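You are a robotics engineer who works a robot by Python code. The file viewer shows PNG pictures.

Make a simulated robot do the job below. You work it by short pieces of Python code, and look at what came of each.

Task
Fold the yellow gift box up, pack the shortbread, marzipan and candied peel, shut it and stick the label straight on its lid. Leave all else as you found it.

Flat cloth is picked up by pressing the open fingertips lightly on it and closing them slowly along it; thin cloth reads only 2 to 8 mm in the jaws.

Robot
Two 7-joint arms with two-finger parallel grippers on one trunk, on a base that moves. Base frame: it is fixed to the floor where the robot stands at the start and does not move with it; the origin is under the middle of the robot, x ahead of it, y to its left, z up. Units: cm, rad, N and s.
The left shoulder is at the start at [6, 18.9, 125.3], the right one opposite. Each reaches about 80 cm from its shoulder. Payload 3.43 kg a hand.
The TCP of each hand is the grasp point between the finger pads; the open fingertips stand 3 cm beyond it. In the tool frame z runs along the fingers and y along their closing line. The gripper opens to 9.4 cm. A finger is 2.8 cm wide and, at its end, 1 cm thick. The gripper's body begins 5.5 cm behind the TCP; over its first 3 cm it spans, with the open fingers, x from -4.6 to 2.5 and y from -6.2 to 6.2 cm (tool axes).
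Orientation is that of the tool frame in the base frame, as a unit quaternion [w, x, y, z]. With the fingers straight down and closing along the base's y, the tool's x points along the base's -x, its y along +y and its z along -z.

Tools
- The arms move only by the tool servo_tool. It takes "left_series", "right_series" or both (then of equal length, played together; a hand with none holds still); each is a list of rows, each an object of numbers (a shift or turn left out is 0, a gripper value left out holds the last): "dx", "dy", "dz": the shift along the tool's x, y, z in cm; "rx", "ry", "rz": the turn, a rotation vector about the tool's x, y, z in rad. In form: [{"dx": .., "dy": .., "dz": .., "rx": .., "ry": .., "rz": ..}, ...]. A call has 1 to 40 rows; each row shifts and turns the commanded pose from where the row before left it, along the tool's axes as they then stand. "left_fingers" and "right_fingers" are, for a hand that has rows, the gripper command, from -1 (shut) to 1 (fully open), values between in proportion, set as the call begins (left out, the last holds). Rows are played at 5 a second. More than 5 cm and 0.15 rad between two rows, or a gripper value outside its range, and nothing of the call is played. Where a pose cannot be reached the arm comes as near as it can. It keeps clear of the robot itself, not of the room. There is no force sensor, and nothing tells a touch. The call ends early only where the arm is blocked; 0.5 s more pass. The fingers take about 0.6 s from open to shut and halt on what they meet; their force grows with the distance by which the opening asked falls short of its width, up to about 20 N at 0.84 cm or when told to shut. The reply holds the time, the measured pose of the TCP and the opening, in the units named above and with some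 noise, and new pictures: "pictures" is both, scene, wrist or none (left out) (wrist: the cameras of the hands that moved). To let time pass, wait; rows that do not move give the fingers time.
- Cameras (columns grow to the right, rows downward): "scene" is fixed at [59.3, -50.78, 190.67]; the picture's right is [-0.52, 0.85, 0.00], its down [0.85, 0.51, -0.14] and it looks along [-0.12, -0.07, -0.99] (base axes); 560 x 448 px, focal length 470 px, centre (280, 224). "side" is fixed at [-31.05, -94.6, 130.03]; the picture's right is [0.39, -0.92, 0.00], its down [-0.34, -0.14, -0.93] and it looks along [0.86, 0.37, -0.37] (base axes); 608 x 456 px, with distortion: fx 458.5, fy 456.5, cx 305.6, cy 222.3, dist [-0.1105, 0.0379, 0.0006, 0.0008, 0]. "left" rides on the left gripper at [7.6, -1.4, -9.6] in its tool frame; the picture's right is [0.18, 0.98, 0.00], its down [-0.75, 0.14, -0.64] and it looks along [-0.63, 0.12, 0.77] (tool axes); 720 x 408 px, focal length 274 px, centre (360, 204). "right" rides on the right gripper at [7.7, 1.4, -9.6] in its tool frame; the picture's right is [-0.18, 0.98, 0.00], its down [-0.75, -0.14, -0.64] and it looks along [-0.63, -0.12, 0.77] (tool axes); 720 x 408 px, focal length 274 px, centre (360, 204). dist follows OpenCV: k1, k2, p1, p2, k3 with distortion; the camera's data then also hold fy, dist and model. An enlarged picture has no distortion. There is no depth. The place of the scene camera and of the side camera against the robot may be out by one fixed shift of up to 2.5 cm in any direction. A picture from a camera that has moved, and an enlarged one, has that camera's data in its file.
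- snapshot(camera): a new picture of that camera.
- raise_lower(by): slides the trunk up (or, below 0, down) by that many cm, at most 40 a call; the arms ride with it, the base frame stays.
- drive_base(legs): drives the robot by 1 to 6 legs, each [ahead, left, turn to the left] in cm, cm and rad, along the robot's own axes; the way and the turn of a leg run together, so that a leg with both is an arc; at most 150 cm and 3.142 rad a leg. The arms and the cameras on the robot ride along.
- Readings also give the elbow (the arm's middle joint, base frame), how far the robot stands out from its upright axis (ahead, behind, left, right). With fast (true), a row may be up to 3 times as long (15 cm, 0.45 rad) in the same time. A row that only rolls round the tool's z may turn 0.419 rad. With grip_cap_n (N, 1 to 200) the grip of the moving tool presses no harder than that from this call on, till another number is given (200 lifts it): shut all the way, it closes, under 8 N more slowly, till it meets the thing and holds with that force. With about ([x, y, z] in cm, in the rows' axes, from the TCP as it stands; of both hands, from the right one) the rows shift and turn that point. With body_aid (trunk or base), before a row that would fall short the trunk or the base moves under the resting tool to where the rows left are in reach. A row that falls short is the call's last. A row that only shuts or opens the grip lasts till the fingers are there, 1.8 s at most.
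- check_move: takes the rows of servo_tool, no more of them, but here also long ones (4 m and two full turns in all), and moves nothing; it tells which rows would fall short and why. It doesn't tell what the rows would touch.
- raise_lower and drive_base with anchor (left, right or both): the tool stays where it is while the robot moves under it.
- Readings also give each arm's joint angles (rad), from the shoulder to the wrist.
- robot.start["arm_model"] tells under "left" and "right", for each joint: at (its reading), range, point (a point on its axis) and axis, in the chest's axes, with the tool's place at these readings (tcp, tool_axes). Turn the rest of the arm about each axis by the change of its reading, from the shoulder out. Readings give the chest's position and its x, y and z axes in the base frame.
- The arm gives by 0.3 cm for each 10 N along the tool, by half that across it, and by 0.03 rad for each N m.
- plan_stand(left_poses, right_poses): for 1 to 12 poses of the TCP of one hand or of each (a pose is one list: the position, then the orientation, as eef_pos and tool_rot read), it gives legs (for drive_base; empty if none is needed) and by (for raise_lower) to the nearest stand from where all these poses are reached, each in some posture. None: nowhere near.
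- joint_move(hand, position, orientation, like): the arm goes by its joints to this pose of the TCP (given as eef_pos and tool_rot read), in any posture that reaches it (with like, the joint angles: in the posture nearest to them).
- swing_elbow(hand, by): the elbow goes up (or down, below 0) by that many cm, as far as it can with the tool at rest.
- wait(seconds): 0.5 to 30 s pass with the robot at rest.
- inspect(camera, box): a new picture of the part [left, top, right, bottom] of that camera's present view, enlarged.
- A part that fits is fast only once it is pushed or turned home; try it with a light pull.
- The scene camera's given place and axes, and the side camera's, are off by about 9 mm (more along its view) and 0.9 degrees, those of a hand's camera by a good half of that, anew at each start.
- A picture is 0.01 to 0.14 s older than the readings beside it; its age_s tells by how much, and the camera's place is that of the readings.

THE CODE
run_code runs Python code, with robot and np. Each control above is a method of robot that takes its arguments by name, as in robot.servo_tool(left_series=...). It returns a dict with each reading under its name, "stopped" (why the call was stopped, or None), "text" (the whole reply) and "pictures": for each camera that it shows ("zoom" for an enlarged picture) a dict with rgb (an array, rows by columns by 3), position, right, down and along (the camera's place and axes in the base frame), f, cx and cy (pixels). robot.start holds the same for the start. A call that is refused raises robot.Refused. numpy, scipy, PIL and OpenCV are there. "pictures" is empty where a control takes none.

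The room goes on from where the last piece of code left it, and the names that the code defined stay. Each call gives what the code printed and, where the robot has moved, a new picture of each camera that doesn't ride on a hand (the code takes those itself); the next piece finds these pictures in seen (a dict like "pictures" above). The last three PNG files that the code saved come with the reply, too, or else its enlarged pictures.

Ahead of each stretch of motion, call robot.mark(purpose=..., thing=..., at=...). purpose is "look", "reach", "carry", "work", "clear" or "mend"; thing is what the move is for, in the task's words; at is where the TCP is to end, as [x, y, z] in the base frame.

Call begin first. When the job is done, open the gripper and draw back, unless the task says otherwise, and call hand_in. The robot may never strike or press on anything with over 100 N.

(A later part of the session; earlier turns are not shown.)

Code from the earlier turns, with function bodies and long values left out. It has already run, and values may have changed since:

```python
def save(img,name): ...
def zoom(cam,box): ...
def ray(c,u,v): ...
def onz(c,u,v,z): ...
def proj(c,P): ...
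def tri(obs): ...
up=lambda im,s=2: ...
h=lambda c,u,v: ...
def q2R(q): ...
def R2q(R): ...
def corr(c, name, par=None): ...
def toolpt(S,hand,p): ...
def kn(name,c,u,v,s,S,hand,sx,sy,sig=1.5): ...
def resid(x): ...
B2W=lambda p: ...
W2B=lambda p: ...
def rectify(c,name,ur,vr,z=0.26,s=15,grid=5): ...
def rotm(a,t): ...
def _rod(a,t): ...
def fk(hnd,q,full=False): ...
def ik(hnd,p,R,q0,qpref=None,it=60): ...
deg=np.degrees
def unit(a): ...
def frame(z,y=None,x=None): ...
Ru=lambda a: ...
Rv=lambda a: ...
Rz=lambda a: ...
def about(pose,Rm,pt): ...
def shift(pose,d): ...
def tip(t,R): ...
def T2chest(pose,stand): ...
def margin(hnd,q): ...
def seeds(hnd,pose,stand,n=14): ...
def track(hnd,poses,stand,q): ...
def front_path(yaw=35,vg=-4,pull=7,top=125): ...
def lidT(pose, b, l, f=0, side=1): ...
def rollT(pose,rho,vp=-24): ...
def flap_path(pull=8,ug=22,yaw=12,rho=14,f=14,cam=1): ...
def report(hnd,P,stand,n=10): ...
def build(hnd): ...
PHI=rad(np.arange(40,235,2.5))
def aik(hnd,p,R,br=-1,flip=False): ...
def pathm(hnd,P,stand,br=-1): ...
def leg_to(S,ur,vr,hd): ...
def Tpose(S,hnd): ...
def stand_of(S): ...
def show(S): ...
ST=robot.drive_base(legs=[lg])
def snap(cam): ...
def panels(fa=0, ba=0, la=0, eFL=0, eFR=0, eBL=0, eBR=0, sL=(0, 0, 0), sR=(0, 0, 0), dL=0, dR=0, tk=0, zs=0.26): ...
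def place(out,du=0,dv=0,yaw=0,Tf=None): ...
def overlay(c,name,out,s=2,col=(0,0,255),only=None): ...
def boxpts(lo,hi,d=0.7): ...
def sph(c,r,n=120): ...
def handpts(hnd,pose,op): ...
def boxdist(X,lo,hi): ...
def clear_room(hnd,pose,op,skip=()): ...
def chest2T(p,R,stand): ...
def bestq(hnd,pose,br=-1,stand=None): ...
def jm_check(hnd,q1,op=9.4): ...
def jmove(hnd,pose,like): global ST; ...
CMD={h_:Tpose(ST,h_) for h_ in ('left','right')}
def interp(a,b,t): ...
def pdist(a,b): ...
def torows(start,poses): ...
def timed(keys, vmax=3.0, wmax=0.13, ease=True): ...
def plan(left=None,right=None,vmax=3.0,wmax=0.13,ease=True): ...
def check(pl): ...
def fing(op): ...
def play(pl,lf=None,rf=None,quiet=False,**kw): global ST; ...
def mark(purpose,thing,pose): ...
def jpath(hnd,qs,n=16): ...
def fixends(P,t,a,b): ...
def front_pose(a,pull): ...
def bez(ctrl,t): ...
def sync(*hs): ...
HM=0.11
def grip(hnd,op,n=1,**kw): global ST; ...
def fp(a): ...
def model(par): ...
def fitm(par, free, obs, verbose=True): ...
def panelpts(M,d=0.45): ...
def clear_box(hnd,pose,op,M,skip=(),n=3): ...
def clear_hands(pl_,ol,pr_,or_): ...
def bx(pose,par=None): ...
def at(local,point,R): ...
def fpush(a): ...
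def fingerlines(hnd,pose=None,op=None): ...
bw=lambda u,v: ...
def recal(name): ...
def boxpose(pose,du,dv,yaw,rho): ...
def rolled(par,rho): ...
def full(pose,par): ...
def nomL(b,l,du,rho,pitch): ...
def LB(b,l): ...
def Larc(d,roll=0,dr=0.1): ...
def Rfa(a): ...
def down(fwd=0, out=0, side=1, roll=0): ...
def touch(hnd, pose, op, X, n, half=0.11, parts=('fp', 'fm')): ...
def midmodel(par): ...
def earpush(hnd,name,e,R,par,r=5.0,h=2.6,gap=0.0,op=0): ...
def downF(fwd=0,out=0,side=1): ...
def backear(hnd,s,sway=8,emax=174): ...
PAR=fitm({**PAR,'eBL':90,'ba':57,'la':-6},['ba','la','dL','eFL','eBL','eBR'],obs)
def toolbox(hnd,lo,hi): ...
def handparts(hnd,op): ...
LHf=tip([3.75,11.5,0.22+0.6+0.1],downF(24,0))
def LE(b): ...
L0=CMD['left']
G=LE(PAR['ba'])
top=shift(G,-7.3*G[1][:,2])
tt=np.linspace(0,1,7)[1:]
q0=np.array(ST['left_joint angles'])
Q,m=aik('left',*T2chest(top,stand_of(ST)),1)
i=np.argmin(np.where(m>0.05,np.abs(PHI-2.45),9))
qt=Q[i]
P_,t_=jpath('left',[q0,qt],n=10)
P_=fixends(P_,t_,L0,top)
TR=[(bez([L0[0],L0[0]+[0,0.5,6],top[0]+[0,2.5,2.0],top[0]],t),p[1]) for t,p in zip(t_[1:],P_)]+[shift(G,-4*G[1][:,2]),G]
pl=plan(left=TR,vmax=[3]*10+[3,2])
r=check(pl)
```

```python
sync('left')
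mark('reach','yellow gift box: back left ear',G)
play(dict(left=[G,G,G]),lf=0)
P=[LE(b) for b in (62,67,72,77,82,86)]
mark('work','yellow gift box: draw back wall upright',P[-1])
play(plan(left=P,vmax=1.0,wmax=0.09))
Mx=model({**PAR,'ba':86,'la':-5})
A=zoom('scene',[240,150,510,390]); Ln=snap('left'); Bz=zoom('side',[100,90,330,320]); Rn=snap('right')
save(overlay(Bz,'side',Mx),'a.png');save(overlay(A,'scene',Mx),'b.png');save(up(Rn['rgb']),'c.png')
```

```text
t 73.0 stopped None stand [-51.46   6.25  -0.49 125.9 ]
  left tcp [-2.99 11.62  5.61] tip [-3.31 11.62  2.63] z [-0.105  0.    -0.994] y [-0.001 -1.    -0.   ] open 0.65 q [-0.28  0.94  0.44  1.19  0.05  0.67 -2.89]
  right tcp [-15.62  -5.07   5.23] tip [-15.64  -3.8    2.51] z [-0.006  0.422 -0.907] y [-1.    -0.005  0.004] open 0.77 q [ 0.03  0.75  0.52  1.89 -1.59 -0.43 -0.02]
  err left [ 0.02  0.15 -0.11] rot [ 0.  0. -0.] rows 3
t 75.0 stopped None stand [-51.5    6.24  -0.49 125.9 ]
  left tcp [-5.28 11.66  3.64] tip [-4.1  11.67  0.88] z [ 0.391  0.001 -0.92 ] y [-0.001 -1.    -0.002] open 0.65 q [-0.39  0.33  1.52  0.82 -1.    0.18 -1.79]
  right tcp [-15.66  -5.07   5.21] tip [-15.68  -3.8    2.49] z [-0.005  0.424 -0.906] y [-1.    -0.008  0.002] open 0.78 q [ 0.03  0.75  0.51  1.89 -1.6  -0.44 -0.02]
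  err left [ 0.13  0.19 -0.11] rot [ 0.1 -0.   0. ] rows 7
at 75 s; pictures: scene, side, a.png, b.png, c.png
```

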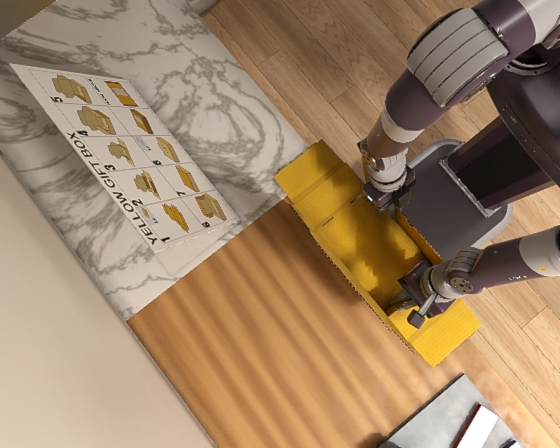

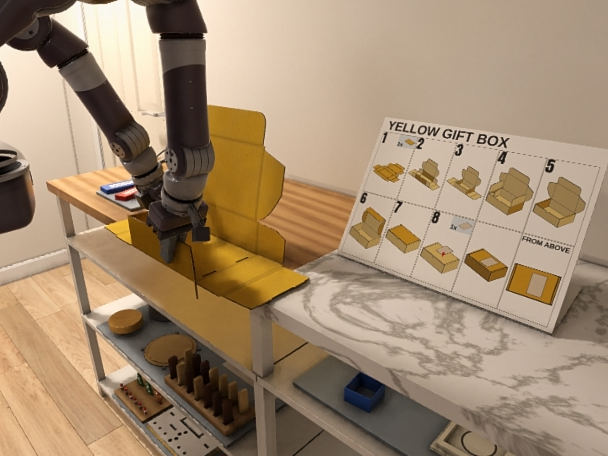

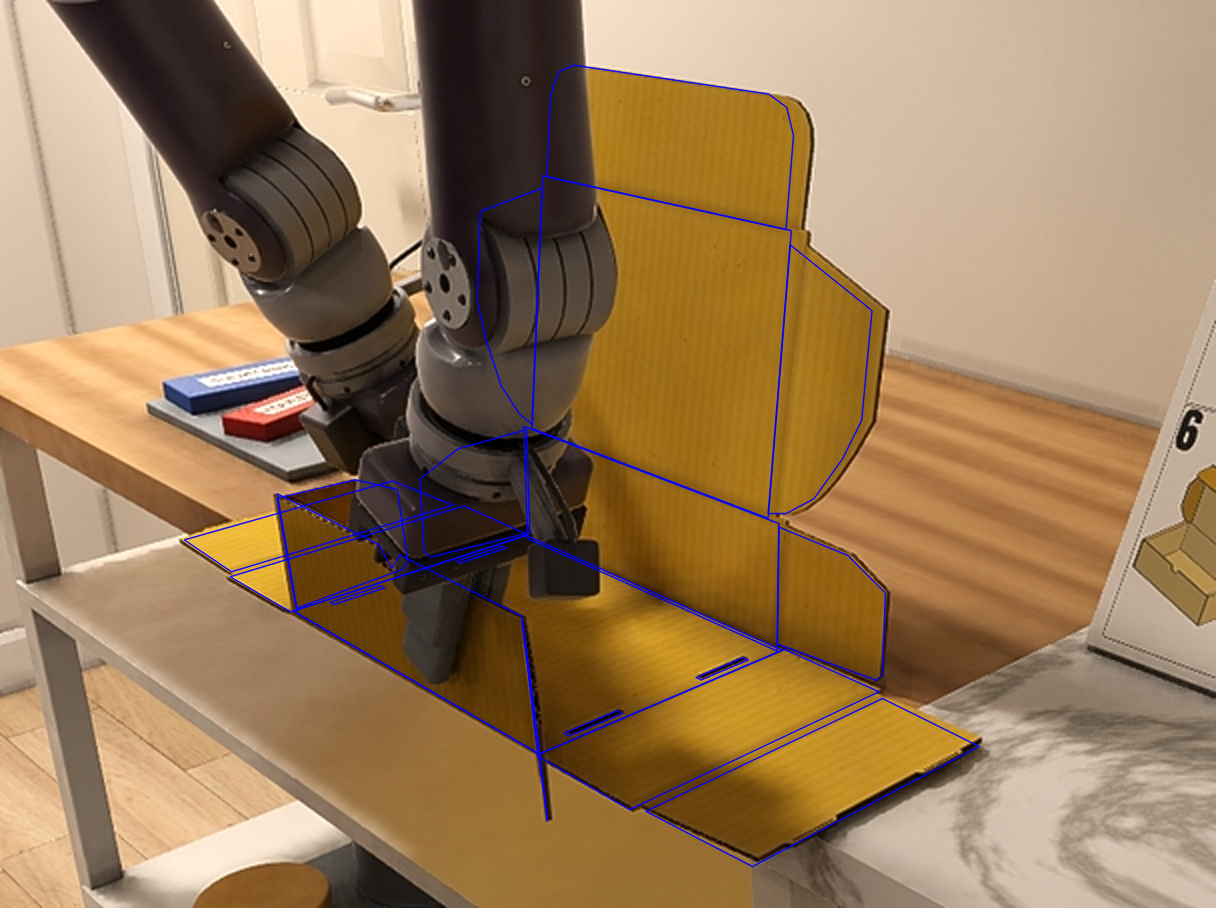

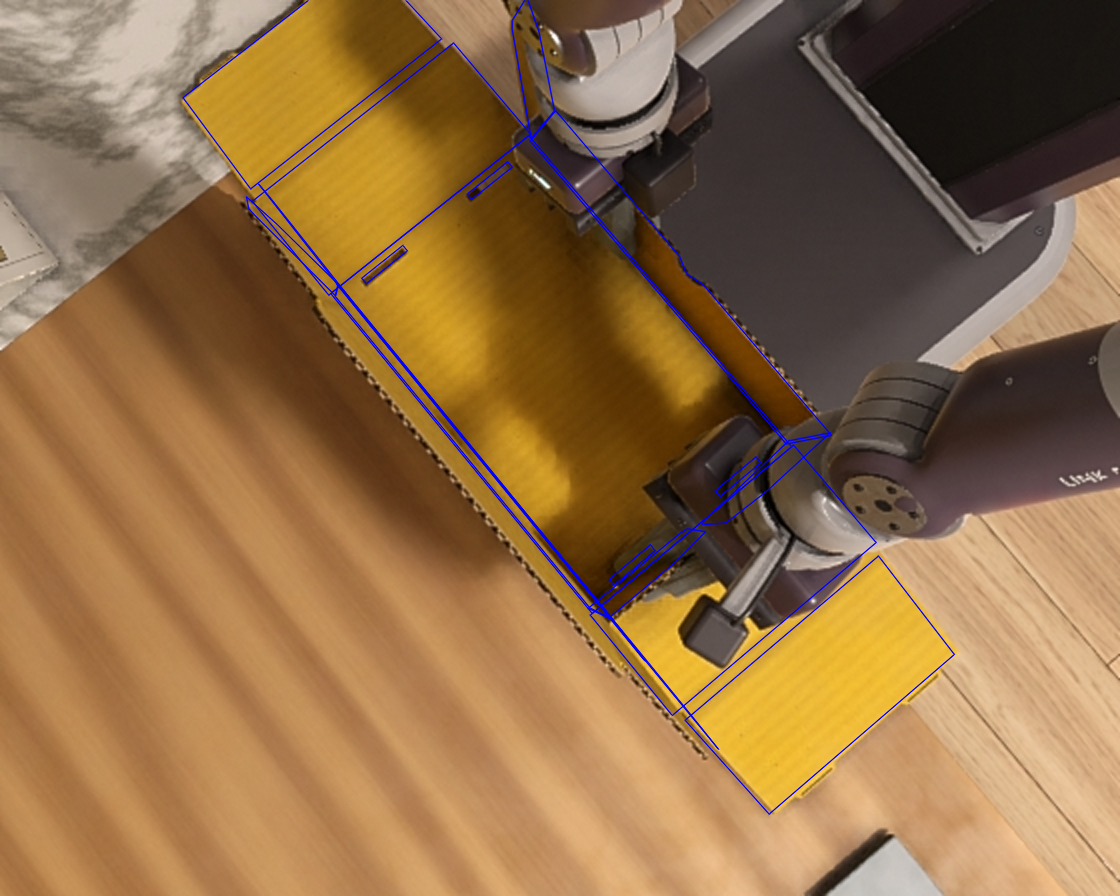

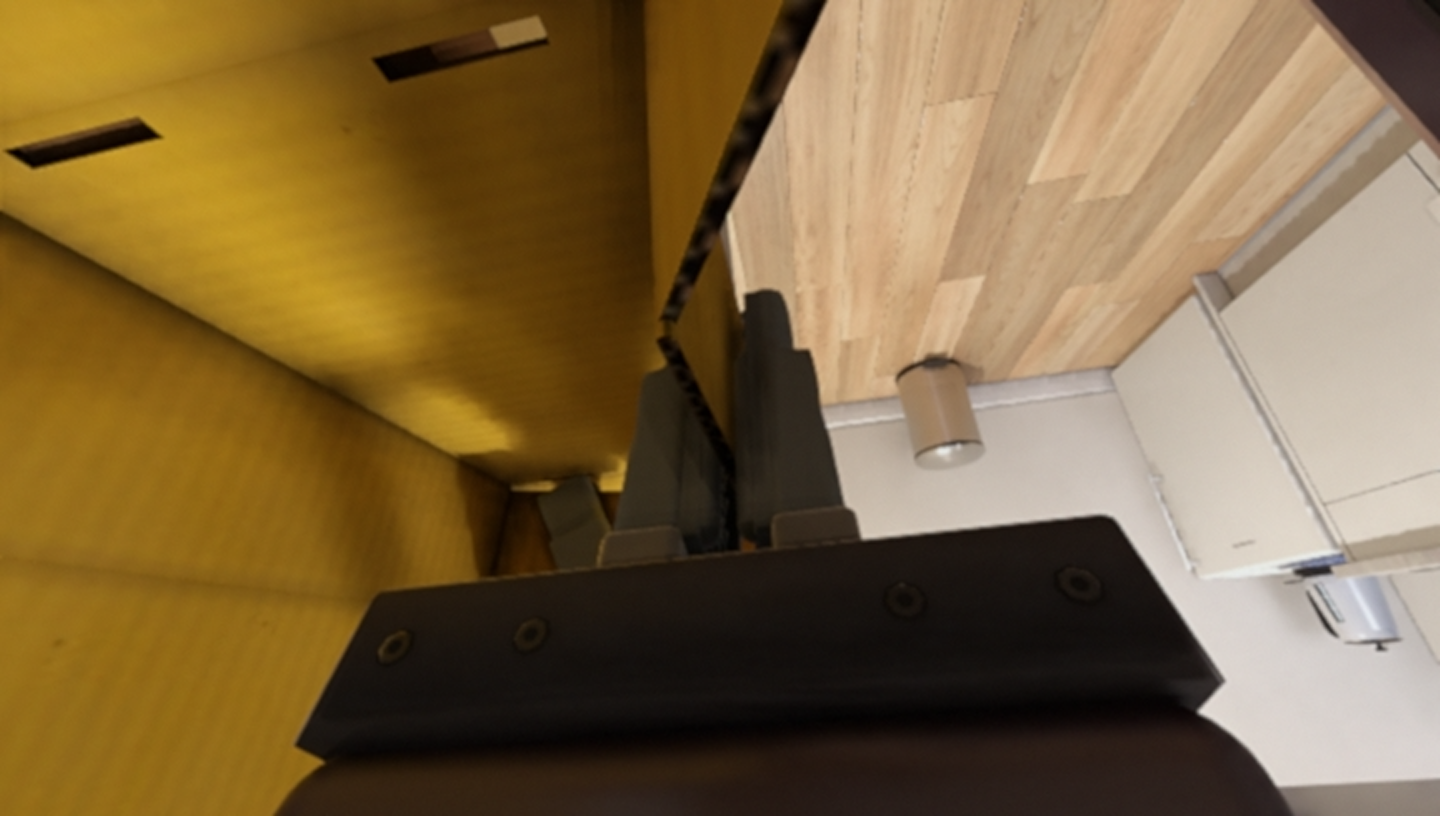

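```python
P=[LE(88.5),shift(LE(89),[0,0,-0.27])]
mark('work','yellow gift box: hold back wall and base',P[-1])
play(dict(left=P))
Mx=model({**PAR,'ba':88,'la':-7})
Bz=zoom('side',[130,170,210,240]); 
save(overlay(Bz,'side',Mx,only=['eFL','front']),'a.png')
Bz=zoom('side',[100,90,330,320]); save(overlay(Bz,'side',Mx),'b.png')
```

```text
t 75.8 stopped None stand [-51.61   6.25  -0.49 125.97]
  left tcp [-5.47 11.73  3.44] tip [-4.19 11.72  0.73] z [ 0.427 -0.006 -0.904] y [-0.008 -1.     0.003] open 0.65 q [-0.39  0.29  1.63  0.73 -1.13  0.18 -1.65]
  right tcp [-15.76  -5.06   5.14] tip [-15.79  -3.79   2.42] z [-0.008  0.423 -0.906] y [-1.    -0.007  0.005] open 0.78 q [ 0.03  0.75  0.51  1.89 -1.6  -0.44 -0.02]
  err left [0.12 0.26 0.23] rot [-0.2  0.8 -0.4] rows 2
at 76 s; pictures: scene, side, a.png, b.png
```

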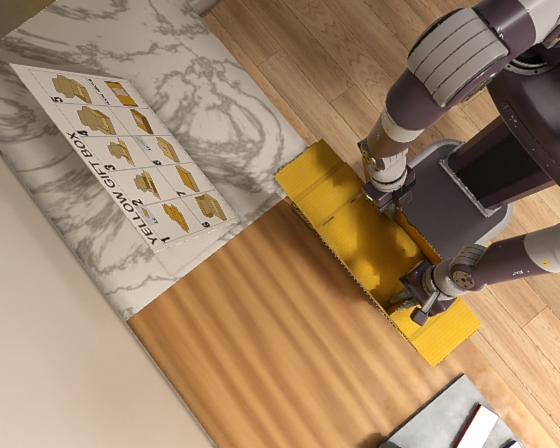

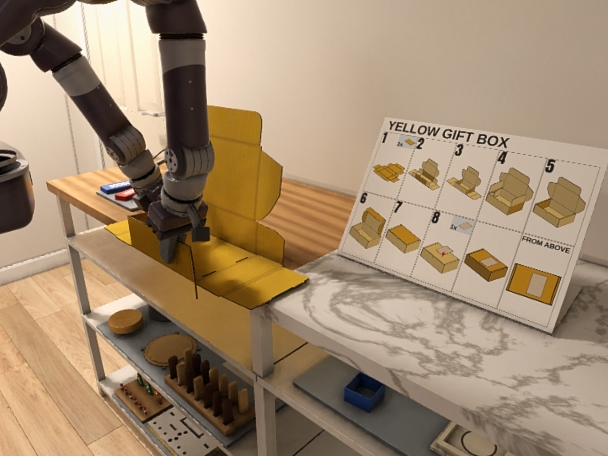

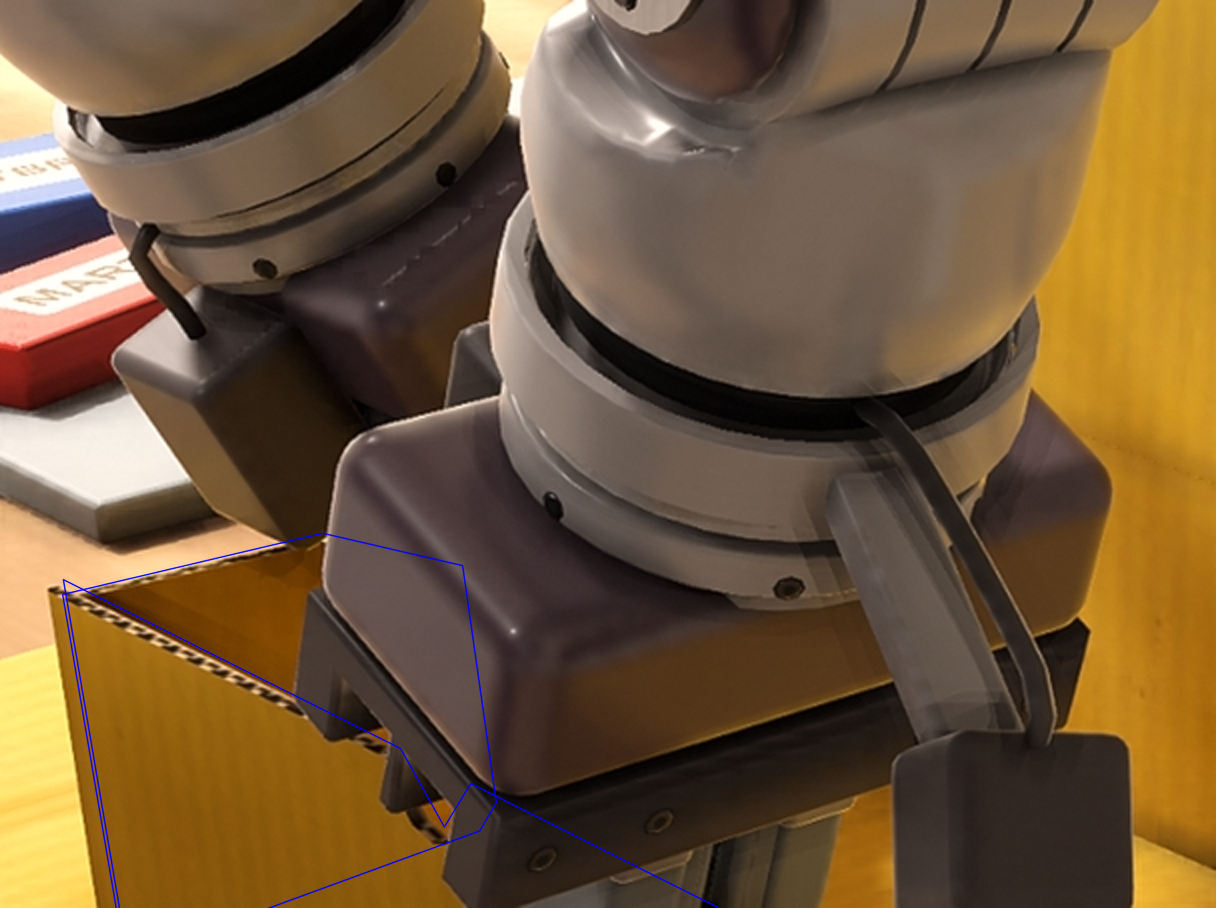

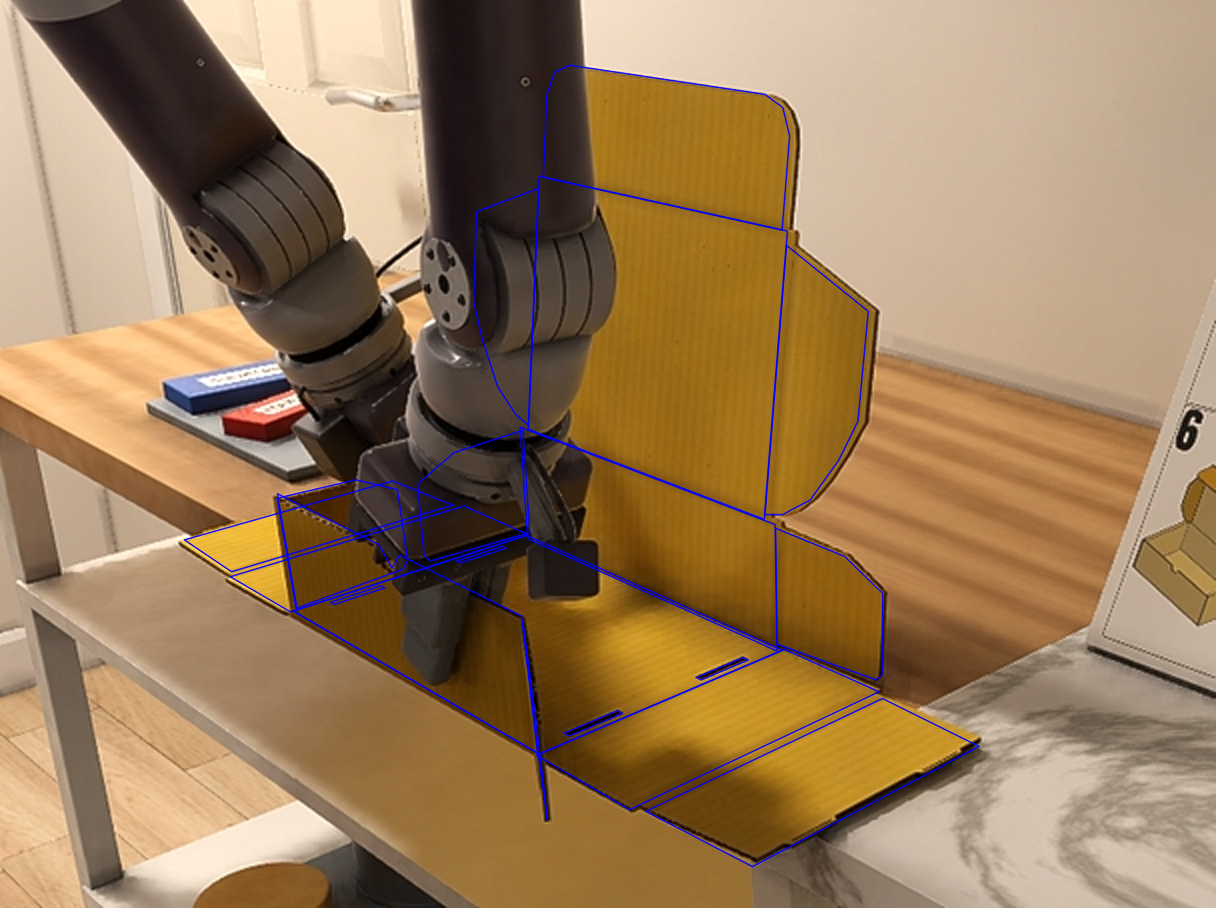

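```python
PAR={**PAR,'ba':87,'la':-7.5,'fa':90}
RD=down(10,24,-1)
E=[-32]+list(range(-15,166,15))+[172]
FE=[earpush('right','eFR',e,RD,PAR,gap=0.6 if e==-32 else 0) for e in E]
for e,ps in list(zip(E,FE))[::3]+[(172,FE[-1])]: print(e,(ps[0]+3*ps[1][:,2]).round(1),clear_box('right',ps,0,model({**PAR,'eFR':e}),skip=[('f','eFR')],n=2),clear_hands(CMD['left'],0.7,ps,0))
sync('right'); R0=CMD['right']; R1_=shift(R0,-6.6*R0[1][:,2])
tt=np.linspace(0,1,11)[1:]
TR=[(bez([R1_[0],R1_[0]+[-4,-2,1.5],FE[0][0]+[-3,-1,6],FE[0][0]],t),interp(R0,FE[0],min(1,t*1.2))[1]) for t in tt]
print([clear_box('right',ps,3,model(PAR),n=1)[0][0] for ps in [R1_]+TR],[clear_box('right',ps,0,model(PAR),n=1)[0][0] for ps in TR])
r=check(plan(right=[R1_]+TR+FE[1:],vmax=3.5))
if r['text'].startswith('every'):
    mark('clear','yellow gift box: front wall',R1_)
    play(dict(right=[R0,interp(R0,R1_,0.25),interp(R0,R1_,0.65),R1_]),rf=2.6,quiet=True)
    mark('reach','yellow gift box: front right ear',FE[0])
    play(plan(right=TR,vmax=3.5,wmax=0.145),rf=0)
    A=zoom('scene',[240,120,510,390]); Bz=zoom('side',[100,150,330,330])
    save(overlay(Bz,'side',model(PAR)),'a.png');save(overlay(A,'scene',model(PAR)),'b.png')
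```

```text
-32 [-20.8 -14.2   2.7] [(4.3, 'fm', 'outR'), (4.3, 'fp', 'front')] (21.1, 'body', 'body')
15 [-15.9 -16.8   2.7] [(2.1, 'fm', 'outR'), (2.5, 'fp', 'outR')] (22.4, 'body', 'body')
60 [-12.1 -15.3   2.7] [(1.9, 'fm', 'outR'), (2.3, 'fp', 'outR')] (20.7, 'body', 'body')
105 [-10.4 -11.6   2.7] [(1.9, 'fm', 'outR'), (2.0, 'fm', 'base')] (16.9, 'body', 'body')
150 [-11.5  -8.1   2.7] [(1.7, 'fm', 'front'), (1.8, 'fp', 'front')] (13.5, 'body', 'body')
172 [-12.8  -6.9   2.7] [(0.3, 'fm', 'front'), (0.5, 'fp', 'front')] (12.3, 'body', 'body')
[1.4, 0.8, 1.1, 1.9, 2.3, 2.2, 1.8, 1.7, 1.6, 1.2, 0.6] [1.1, 2.2, 2.9, 3.4, 3.5, 3.1, 2.7, 2.3, 1.8, 1.0]
check: every row is in reach
t 81.1 stopped None stand [-51.74   6.18  -0.49 125.93]
  left tcp [-5.5  11.75  3.44] tip [-4.21 11.73  0.73] z [ 0.43  -0.005 -0.903] y [-0.008 -1.     0.002] open 0.65 q [-0.4   0.29  1.64  0.72 -1.14  0.18 -1.64]
  right tcp [-21.22 -15.28   5.56] tip [-20.73 -14.08   2.85] z [ 0.164  0.398 -0.902] y [-0.     0.915  0.404] open 0.0 q [ 0.46  0.75  0.51  2.13 -1.17 -0.48  0.68]
  err right [0.03 0.12 0.14] rot [-0.2 -0.3 -0.1] rows 13
at 81 s; pictures: scene, side, a.png, b.png
```

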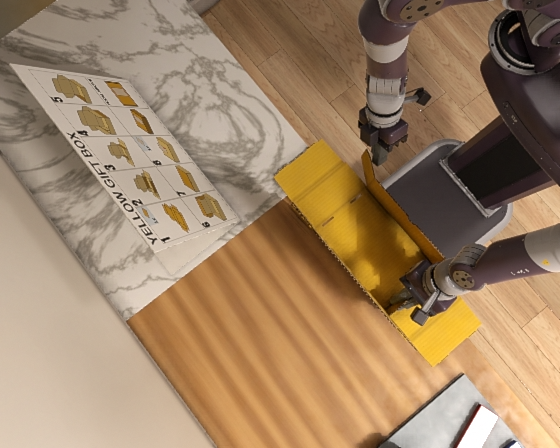

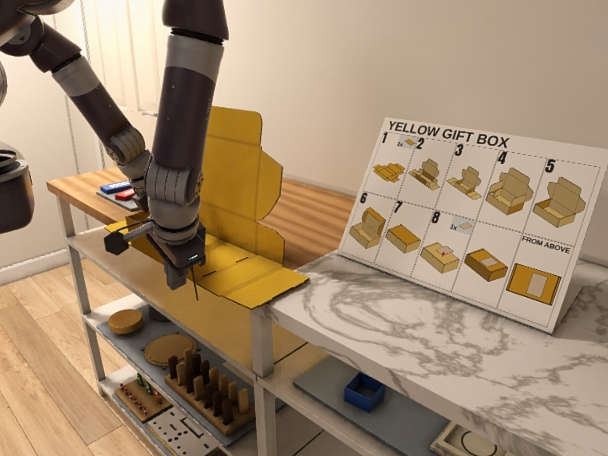

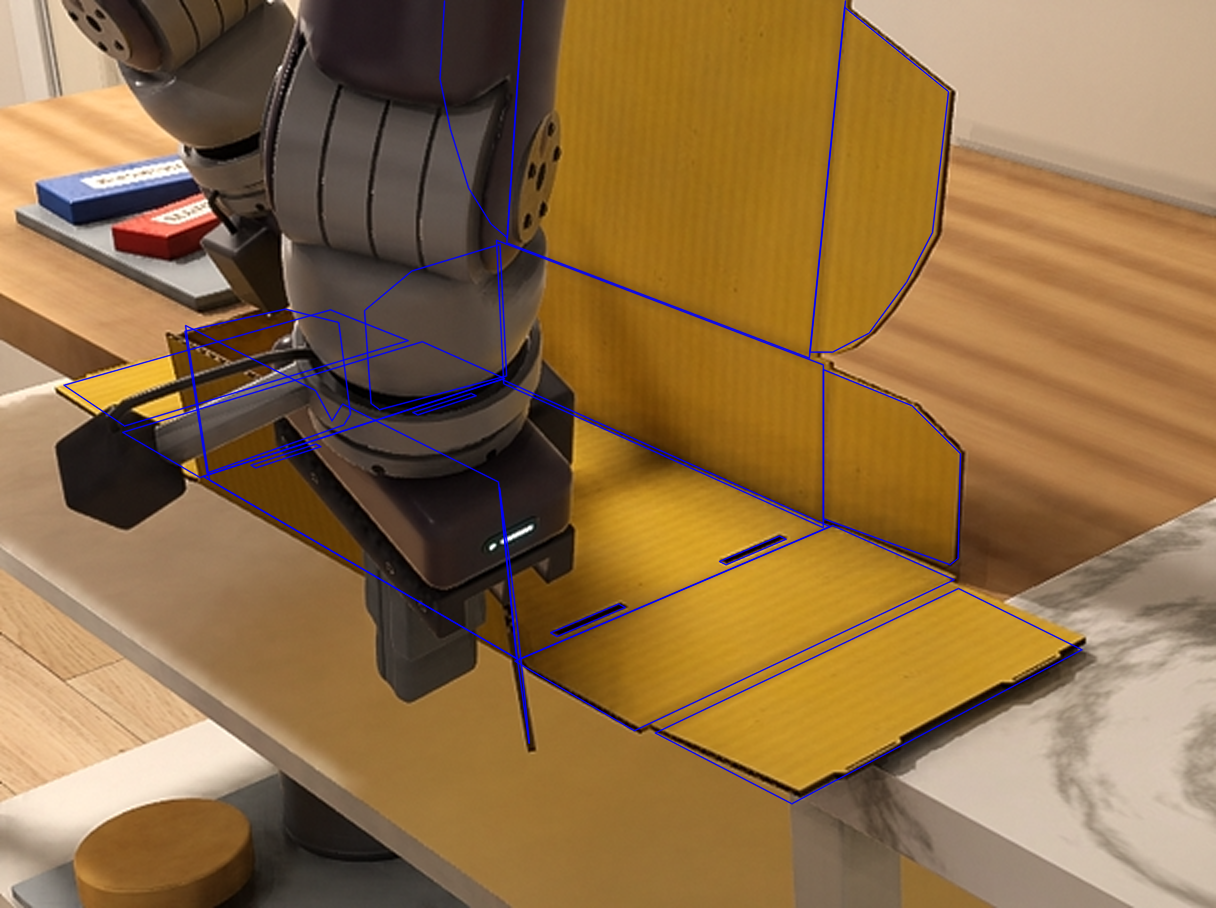

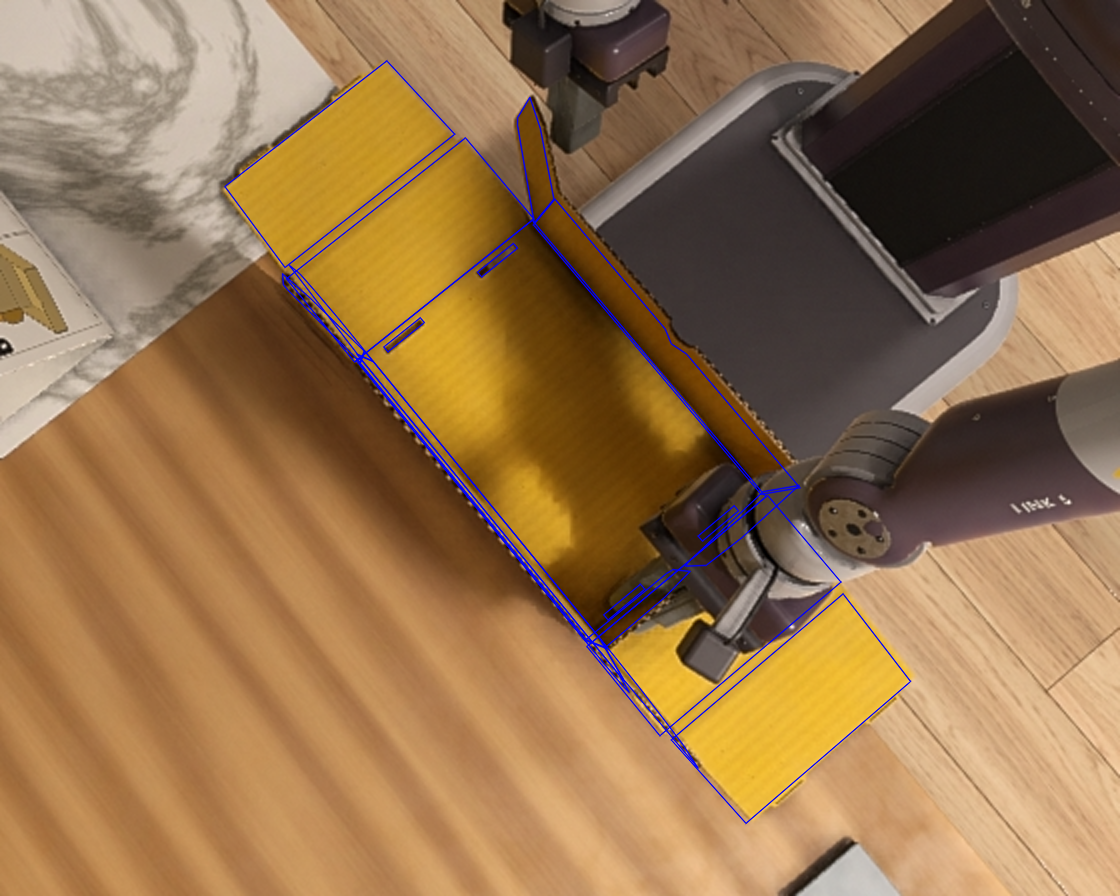

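```python
PAR={**PAR,'fa':87}; sync('right')
E=list(range(-15,166,15))+[173]
FE=[earpush('right','eFR',e,RD,{**PAR,'fa':89 if e<90 else 86},h=2.4) for e in E]
mark('work','yellow gift box: fold and crease front right ear',FE[-1])
play(plan(right=FE,vmax=[1.8]*11+[1.3]*3))
Mx=model({**PAR,'eFR':172}); save(overlay(zoom('scene',[270,130,510,370]),'scene',Mx),'a.png')
P=[earpush('right','eFR',e,RD,PAR) for e in (150,130,110,90,75,62)]
mark('work','yellow gift box: let front right ear spring back',P[-1])
play(plan(right=P,vmax=2.0))
Mx=model({**PAR,'eFR':88}); A=zoom('scene',[240,120,510,390]); Rn=snap('right')
save(overlay(A,'scene',Mx),'b.png');save(overlay(Rn,'right',Mx,only=['eFR','front','slot','back']),'c.png')
```

```text
t 84.2 stopped None stand [-51.69   6.18  -0.49 125.92]
  left tcp [-5.5  11.71  3.44] tip [-4.22 11.7   0.73] z [ 0.43  -0.004 -0.903] y [-0.009 -1.    -0.   ] open 0.65 q [-0.4   0.28  1.65  0.72 -1.14  0.18 -1.64]
  right tcp [-13.8   -8.     5.21] tip [-13.31  -6.79   2.5 ] z [ 0.16   0.401 -0.902] y [0.004 0.913 0.407] open 0.0 q [ 0.12  0.85  0.33  2.05 -1.15 -0.48  1.04]
  err right [ 0.06 -0.02 -0.17] rot [ 0.   0.  -0.3] rows 13
t 86.1 stopped None stand [-51.72   6.16  -0.49 125.92]
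  left tcp [-5.5  11.71  3.44] tip [-4.21 11.71  0.73] z [ 0.431 -0.001 -0.902] y [-0.007 -1.    -0.002] open 0.65 q [-0.4   0.28  1.65  0.72 -1.14  0.18 -1.64]
  right tcp [-12.42 -16.52   5.68] tip [-11.95 -15.31   2.98] z [ 0.159  0.405 -0.9  ] y [0.    0.912 0.41 ] open 0.0 q [ 0.37  0.94  0.17  2.02 -1.6  -0.45  1.25]
  err right [ 0.11 -0.13  0.07] rot [ 0.2  0.  -0. ] rows 7
at 86 s; pictures: scene, side, a.png, b.png, c.png
```

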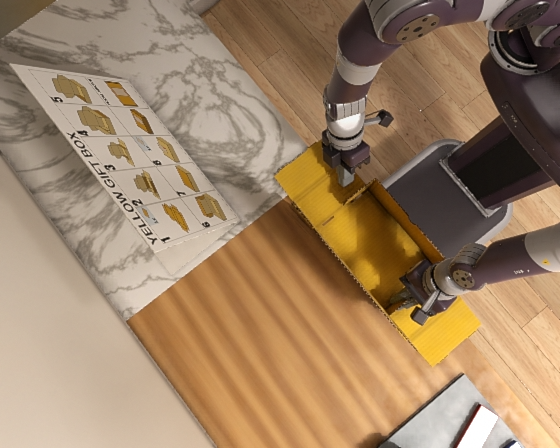

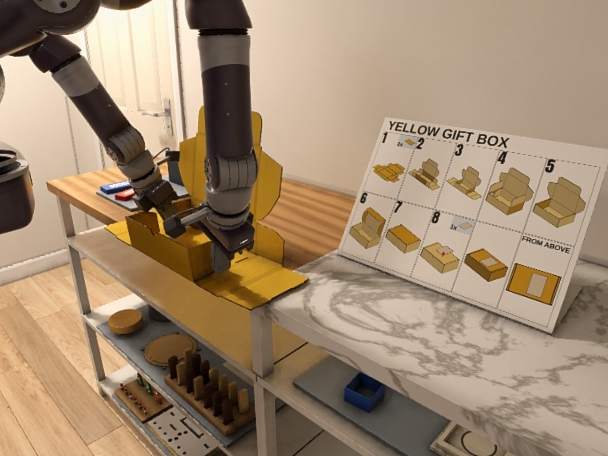

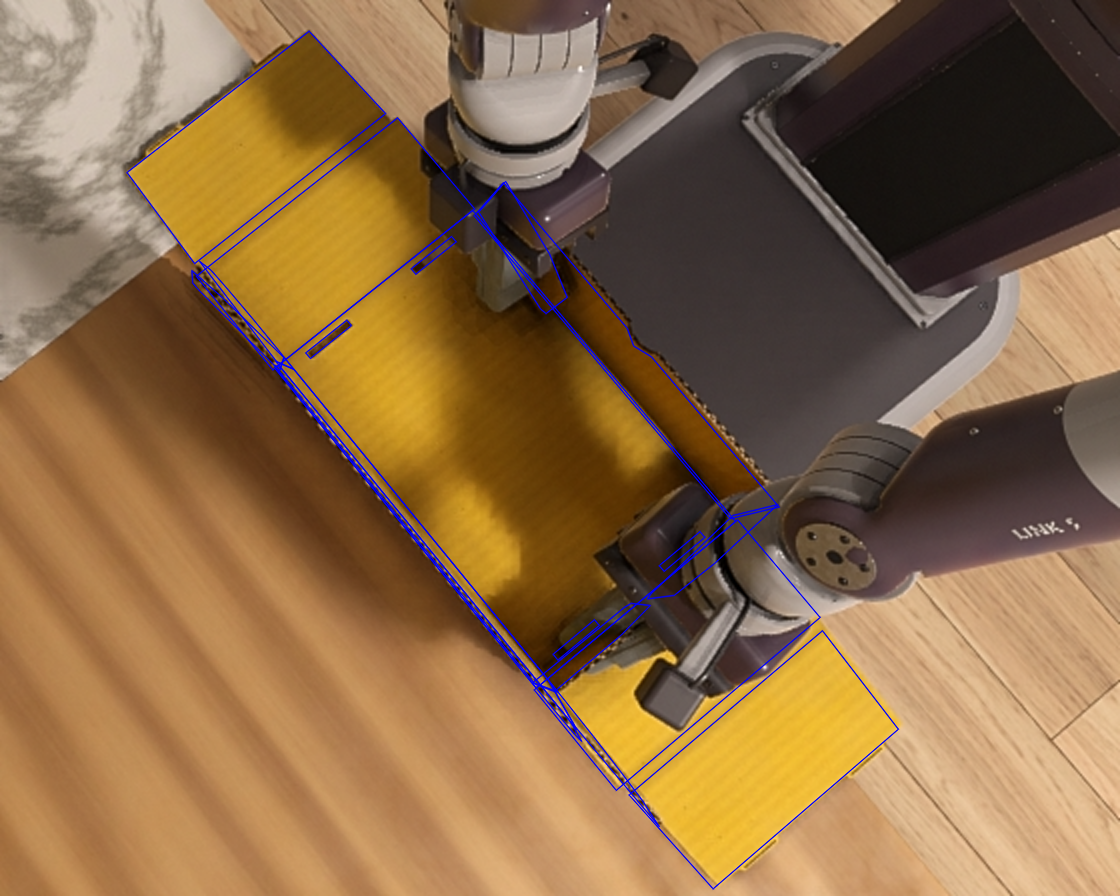

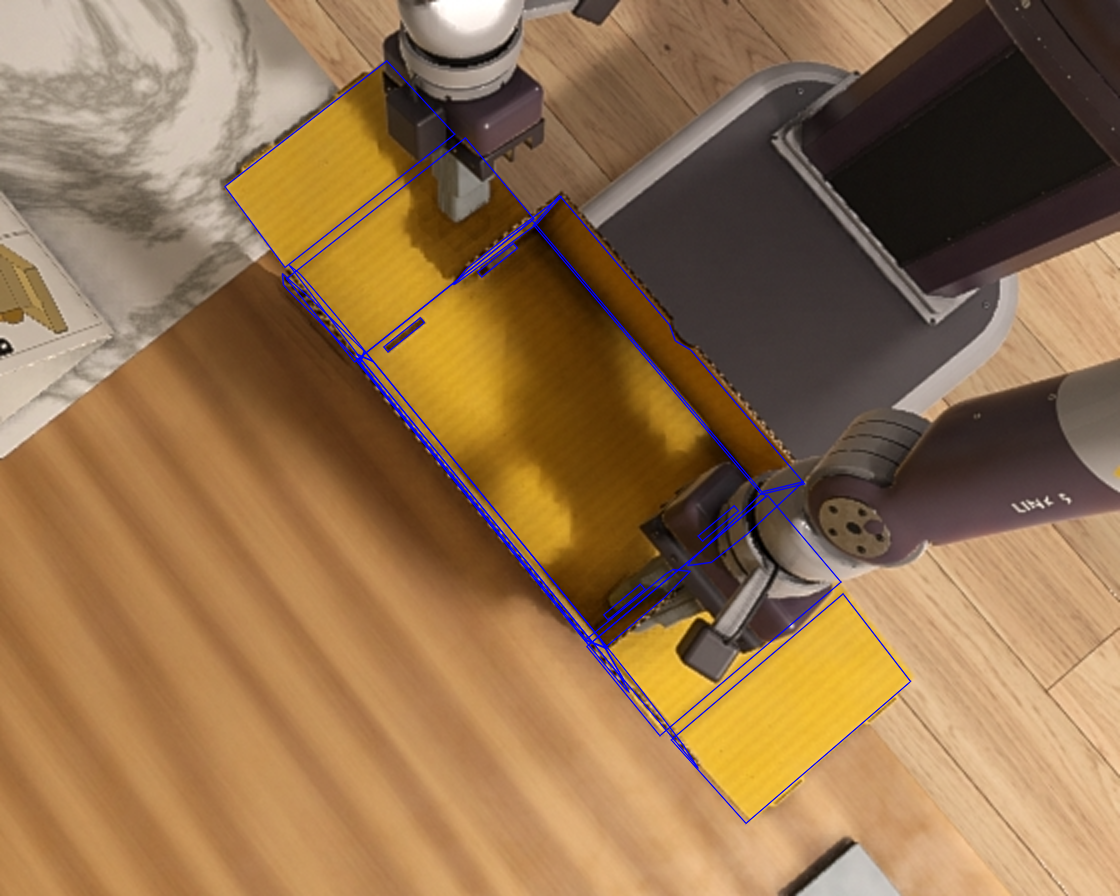

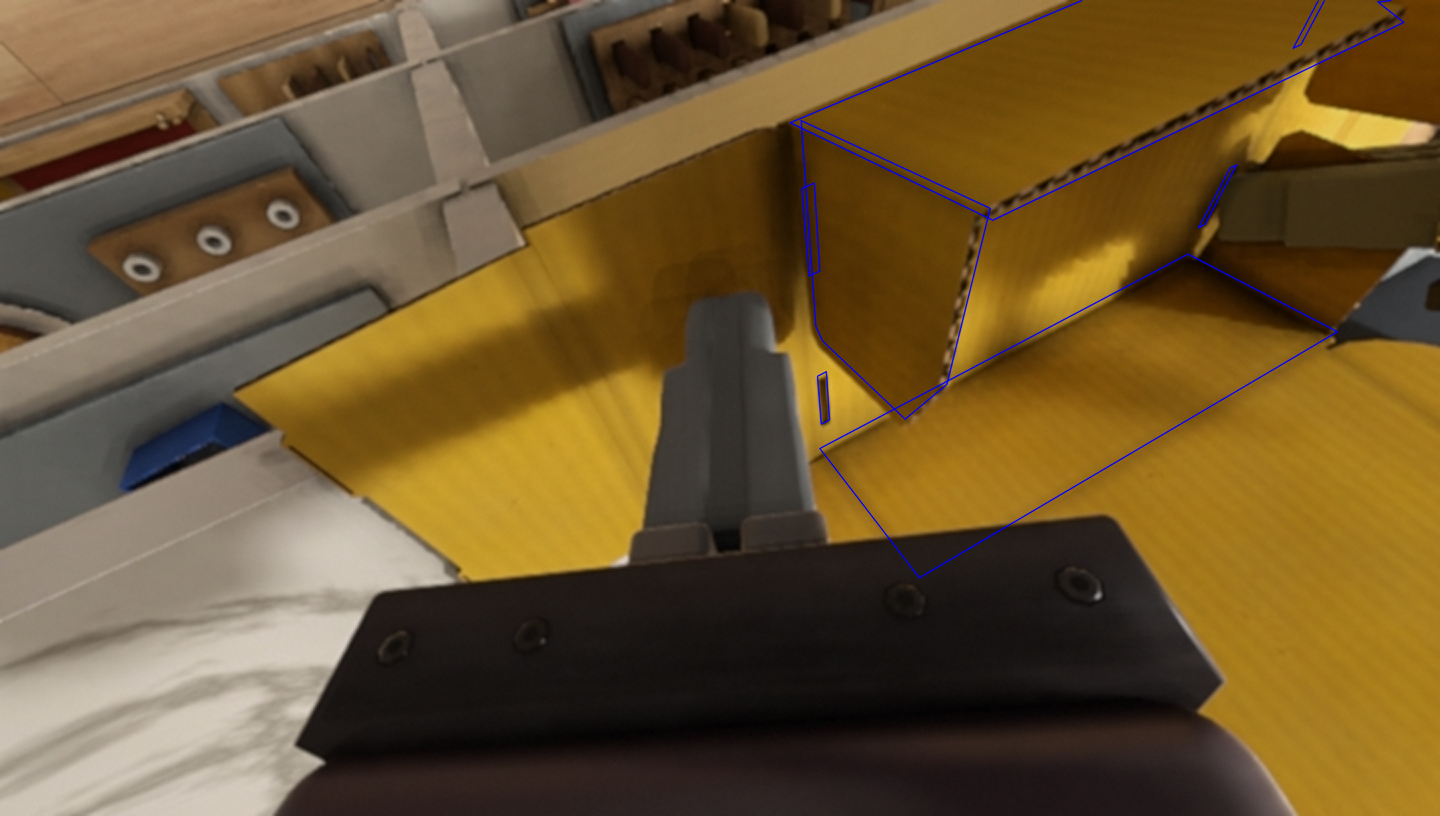

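```python
PAR={**PAR,'eFR':88,'fa':86.5}
BE=[]
for e in [-6,12,28,45,62,80,98,115,132,148,162,172]:
    t=np.clip(e/174,0,1); R=down(3+22*min(1,t*1.8),47-25*min(1,t*1.3),-1)
    BE.append((e,earpush('right','eBR',e,R,PAR,r=5.0,h=2.6,gap=0.6 if e<0 else 0)))
for e,ps in BE: print(e,(ps[0]+3*ps[1][:,2]).round(1),clear_box('right',ps,0,model({**PAR,'eBR':e}),skip=[('f','eBR')],n=2),clear_hands(CMD['left'],0.7,ps,0)[0],clear_room('right',ps,0))
sync('right'); R0=CMD['right']; B0=BE[0][1]
TR=[(bez([R0[0],R0[0]+[3,-6,1],B0[0]+[-4,-9,1.5],B0[0]+[2.5,-6,1],B0[0]],t),interp(R0,B0,min(1,t*1.3))[1]) for t in tt]
cl=[(clear_box('right',ps,0,model(PAR),n=1)[0][0],clear_room('right',ps,0)) for ps in TR]; print(cl)
r=check(plan(right=TR+[b[1] for b in BE[1:]],vmax=3.5))
```

```text
-6 [  2.8 -16.2   2.5] [(2.3, 'fm', 'outR'), (2.7, 'body', 'dustR')] 24.0 (1.78, 'fm', 'table')
12 [  0.3 -16.8   2.7] [(1.7, 'fm', 'outR'), (2.4, 'fp', 'outR')] 23.7 (1.9, 'fm', 'table')
28 [ -1.1 -16.8   2.7] [(1.8, 'fm', 'outR'), (2.4, 'fp', 'outR')] 23.4 (1.95, 'fm', 'table')
45 [ -2.6 -16.3   2.8] [(1.8, 'fm', 'outR'), (2.4, 'fp', 'outR')] 22.7 (2.0, 'fm', 'table')
62 [ -3.9 -15.3   2.9] [(1.8, 'fm', 'outR'), (2.4, 'fp', 'outR')] 21.5 (2.04, 'fm', 'table')
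80 [ -5.  -13.8   3. ] [(1.8, 'fm', 'outR'), (2.4, 'fp', 'outR')] 19.9 (2.05, 'fm', 'table')
98 [ -5.4 -11.9   3. ] [(0.8, 'fp', 'eFR'), (1.5, 'fm', 'eFR')] 17.4 (2.03, 'fm', 'table')
115 [ -5.3 -10.5   3. ] [(0.6, 'fm', 'eFR'), (0.6, 'fp', 'eFR')] 15.5 (2.05, 'fm', 'table')
132 [-5.  -9.3  3. ] [(0.7, 'fm', 'eFR'), (1.3, 'fp', 'eFR')] 13.8 (2.06, 'fm', 'table')
148 [-4.2 -8.1  2.9] [(1.4, 'fm', 'eFR'), (1.8, 'fm', 'base')] 12.6 (2.02, 'fm', 'table')
162 [-3.3 -7.2  2.9] [(1.6, 'fm', 'back'), (1.6, 'fp', 'back')] 11.7 (1.97, 'fm', 'table')
172 [-2.4 -6.8  2.8] [(0.7, 'fm', 'back'), (0.8, 'fp', 'back')] 11.2 (1.93, 'fm', 'table')
[(2.5, (2.78, 'fm', 'table')), (2.7, (2.92, 'fm', 'table')), (2.8, (3.01, 'fm', 'table')), (2.8, (3.01, 'fm', 'table')), (2.7, (2.95, 'fm', 'table')), (2.6, (2.84, 'fm', 'table')), (2.0, (2.69, 'fm', 'table')), (1.3, (2.47, 'fm', 'table')), (1.4, (2.15, 'fm', 'table')), (0.8, (1.78, 'fm', 'table'))]
check: every row is in reach
at 86 s; pictures: scene, side
```

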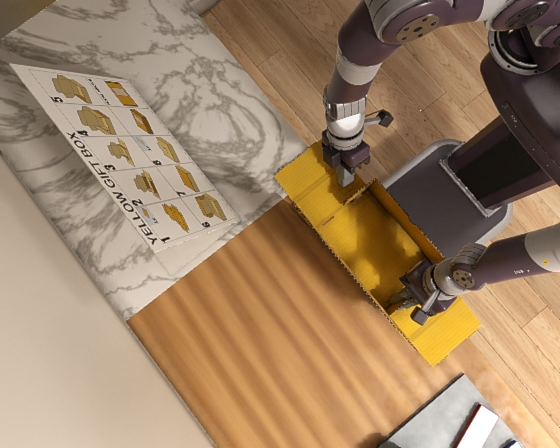

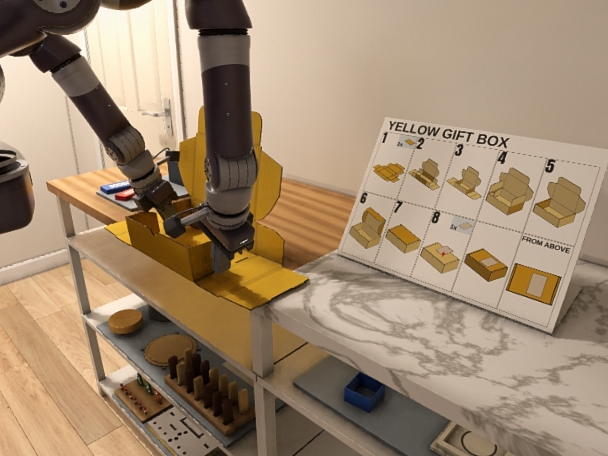

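```python
BE=[]
for e in [-6,12,28,45,62,80,98,115,132,148,162,172]:
    t=np.clip(e/174,0,1); R=down(3+22*min(1,t*1.8),47-25*min(1,t*1.3),-1)
    BE.append((e,earpush('right','eBR',e,R,PAR,r=4.6 if 70<e<140 else 5.0,h=2.6,gap=0.6 if e<0 else 0)))
mark('reach','yellow gift box: back right ear',B0)
play(plan(right=TR,vmax=3.5),quiet=True)
mark('work','yellow gift box: fold and crease back right ear',BE[-1][1])
play(plan(right=[b[1] for b in BE[1:]],vmax=1.6))
Mx=model({**PAR,'eBR':172}); save(overlay(snap('right'),'right',Mx,only=['eBR','slot','back']),'a.png')
P=[BE[i][1] for i in (10,9,8,7,6,5,4)]
mark('work','yellow gift box: let back right ear spring back',P[-1])
play(plan(right=P,vmax=2.0))
Mx=model({**PAR,'eBR':88}); A=zoom('scene',[240,120,510,390]); Rn=snap('right')
save(overlay(A,'scene',Mx),'b.png');save(overlay(Rn,'right',Mx,only=['eFR','eBR','front','slot','back']),'c.png')
```

```text
t 91.2 stopped None stand [-51.73   6.19  -0.49 125.92]
  left tcp [-5.48 11.74  3.55] tip [-4.19 11.73  0.84] z [ 0.432 -0.004 -0.902] y [-0.006 -1.     0.002] open 0.67 q [-0.4   0.28  1.65  0.71 -1.14  0.19 -1.64]
  right tcp [-3.81 -7.71  5.32] tip [-2.64 -6.69  2.75] z [ 0.391  0.34  -0.855] y [0.005 0.929 0.371] open 0.0 q [ 0.05  0.93  0.28  1.87 -0.85 -0.5   0.89]
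  err right [-0.23  0.1  -0.05] rot [-0.2  0.4 -0.2] rows 13
t 92.9 stopped None stand [-51.72   6.15  -0.49 125.93]
  left tcp [-5.49 11.75  3.55] tip [-4.19 11.73  0.84] z [ 0.432 -0.005 -0.902] y [-0.008 -1.     0.002] open 0.67 q [-0.4   0.28  1.66  0.71 -1.14  0.18 -1.64]
  right tcp [ -4.98 -17.08   5.15] tip [ -4.25 -15.4    2.78] z [ 0.243  0.561 -0.791] y [-0.     0.816  0.578] open 0.0 q [ 0.4   1.14  0.04  1.75 -1.83 -0.69  1.57]
  err right [-0.32 -0.07 -0.12] rot [-0.1 -0.   0. ] rows 7
at 93 s; pictures: scene, side, a.png, b.png, c.png
```

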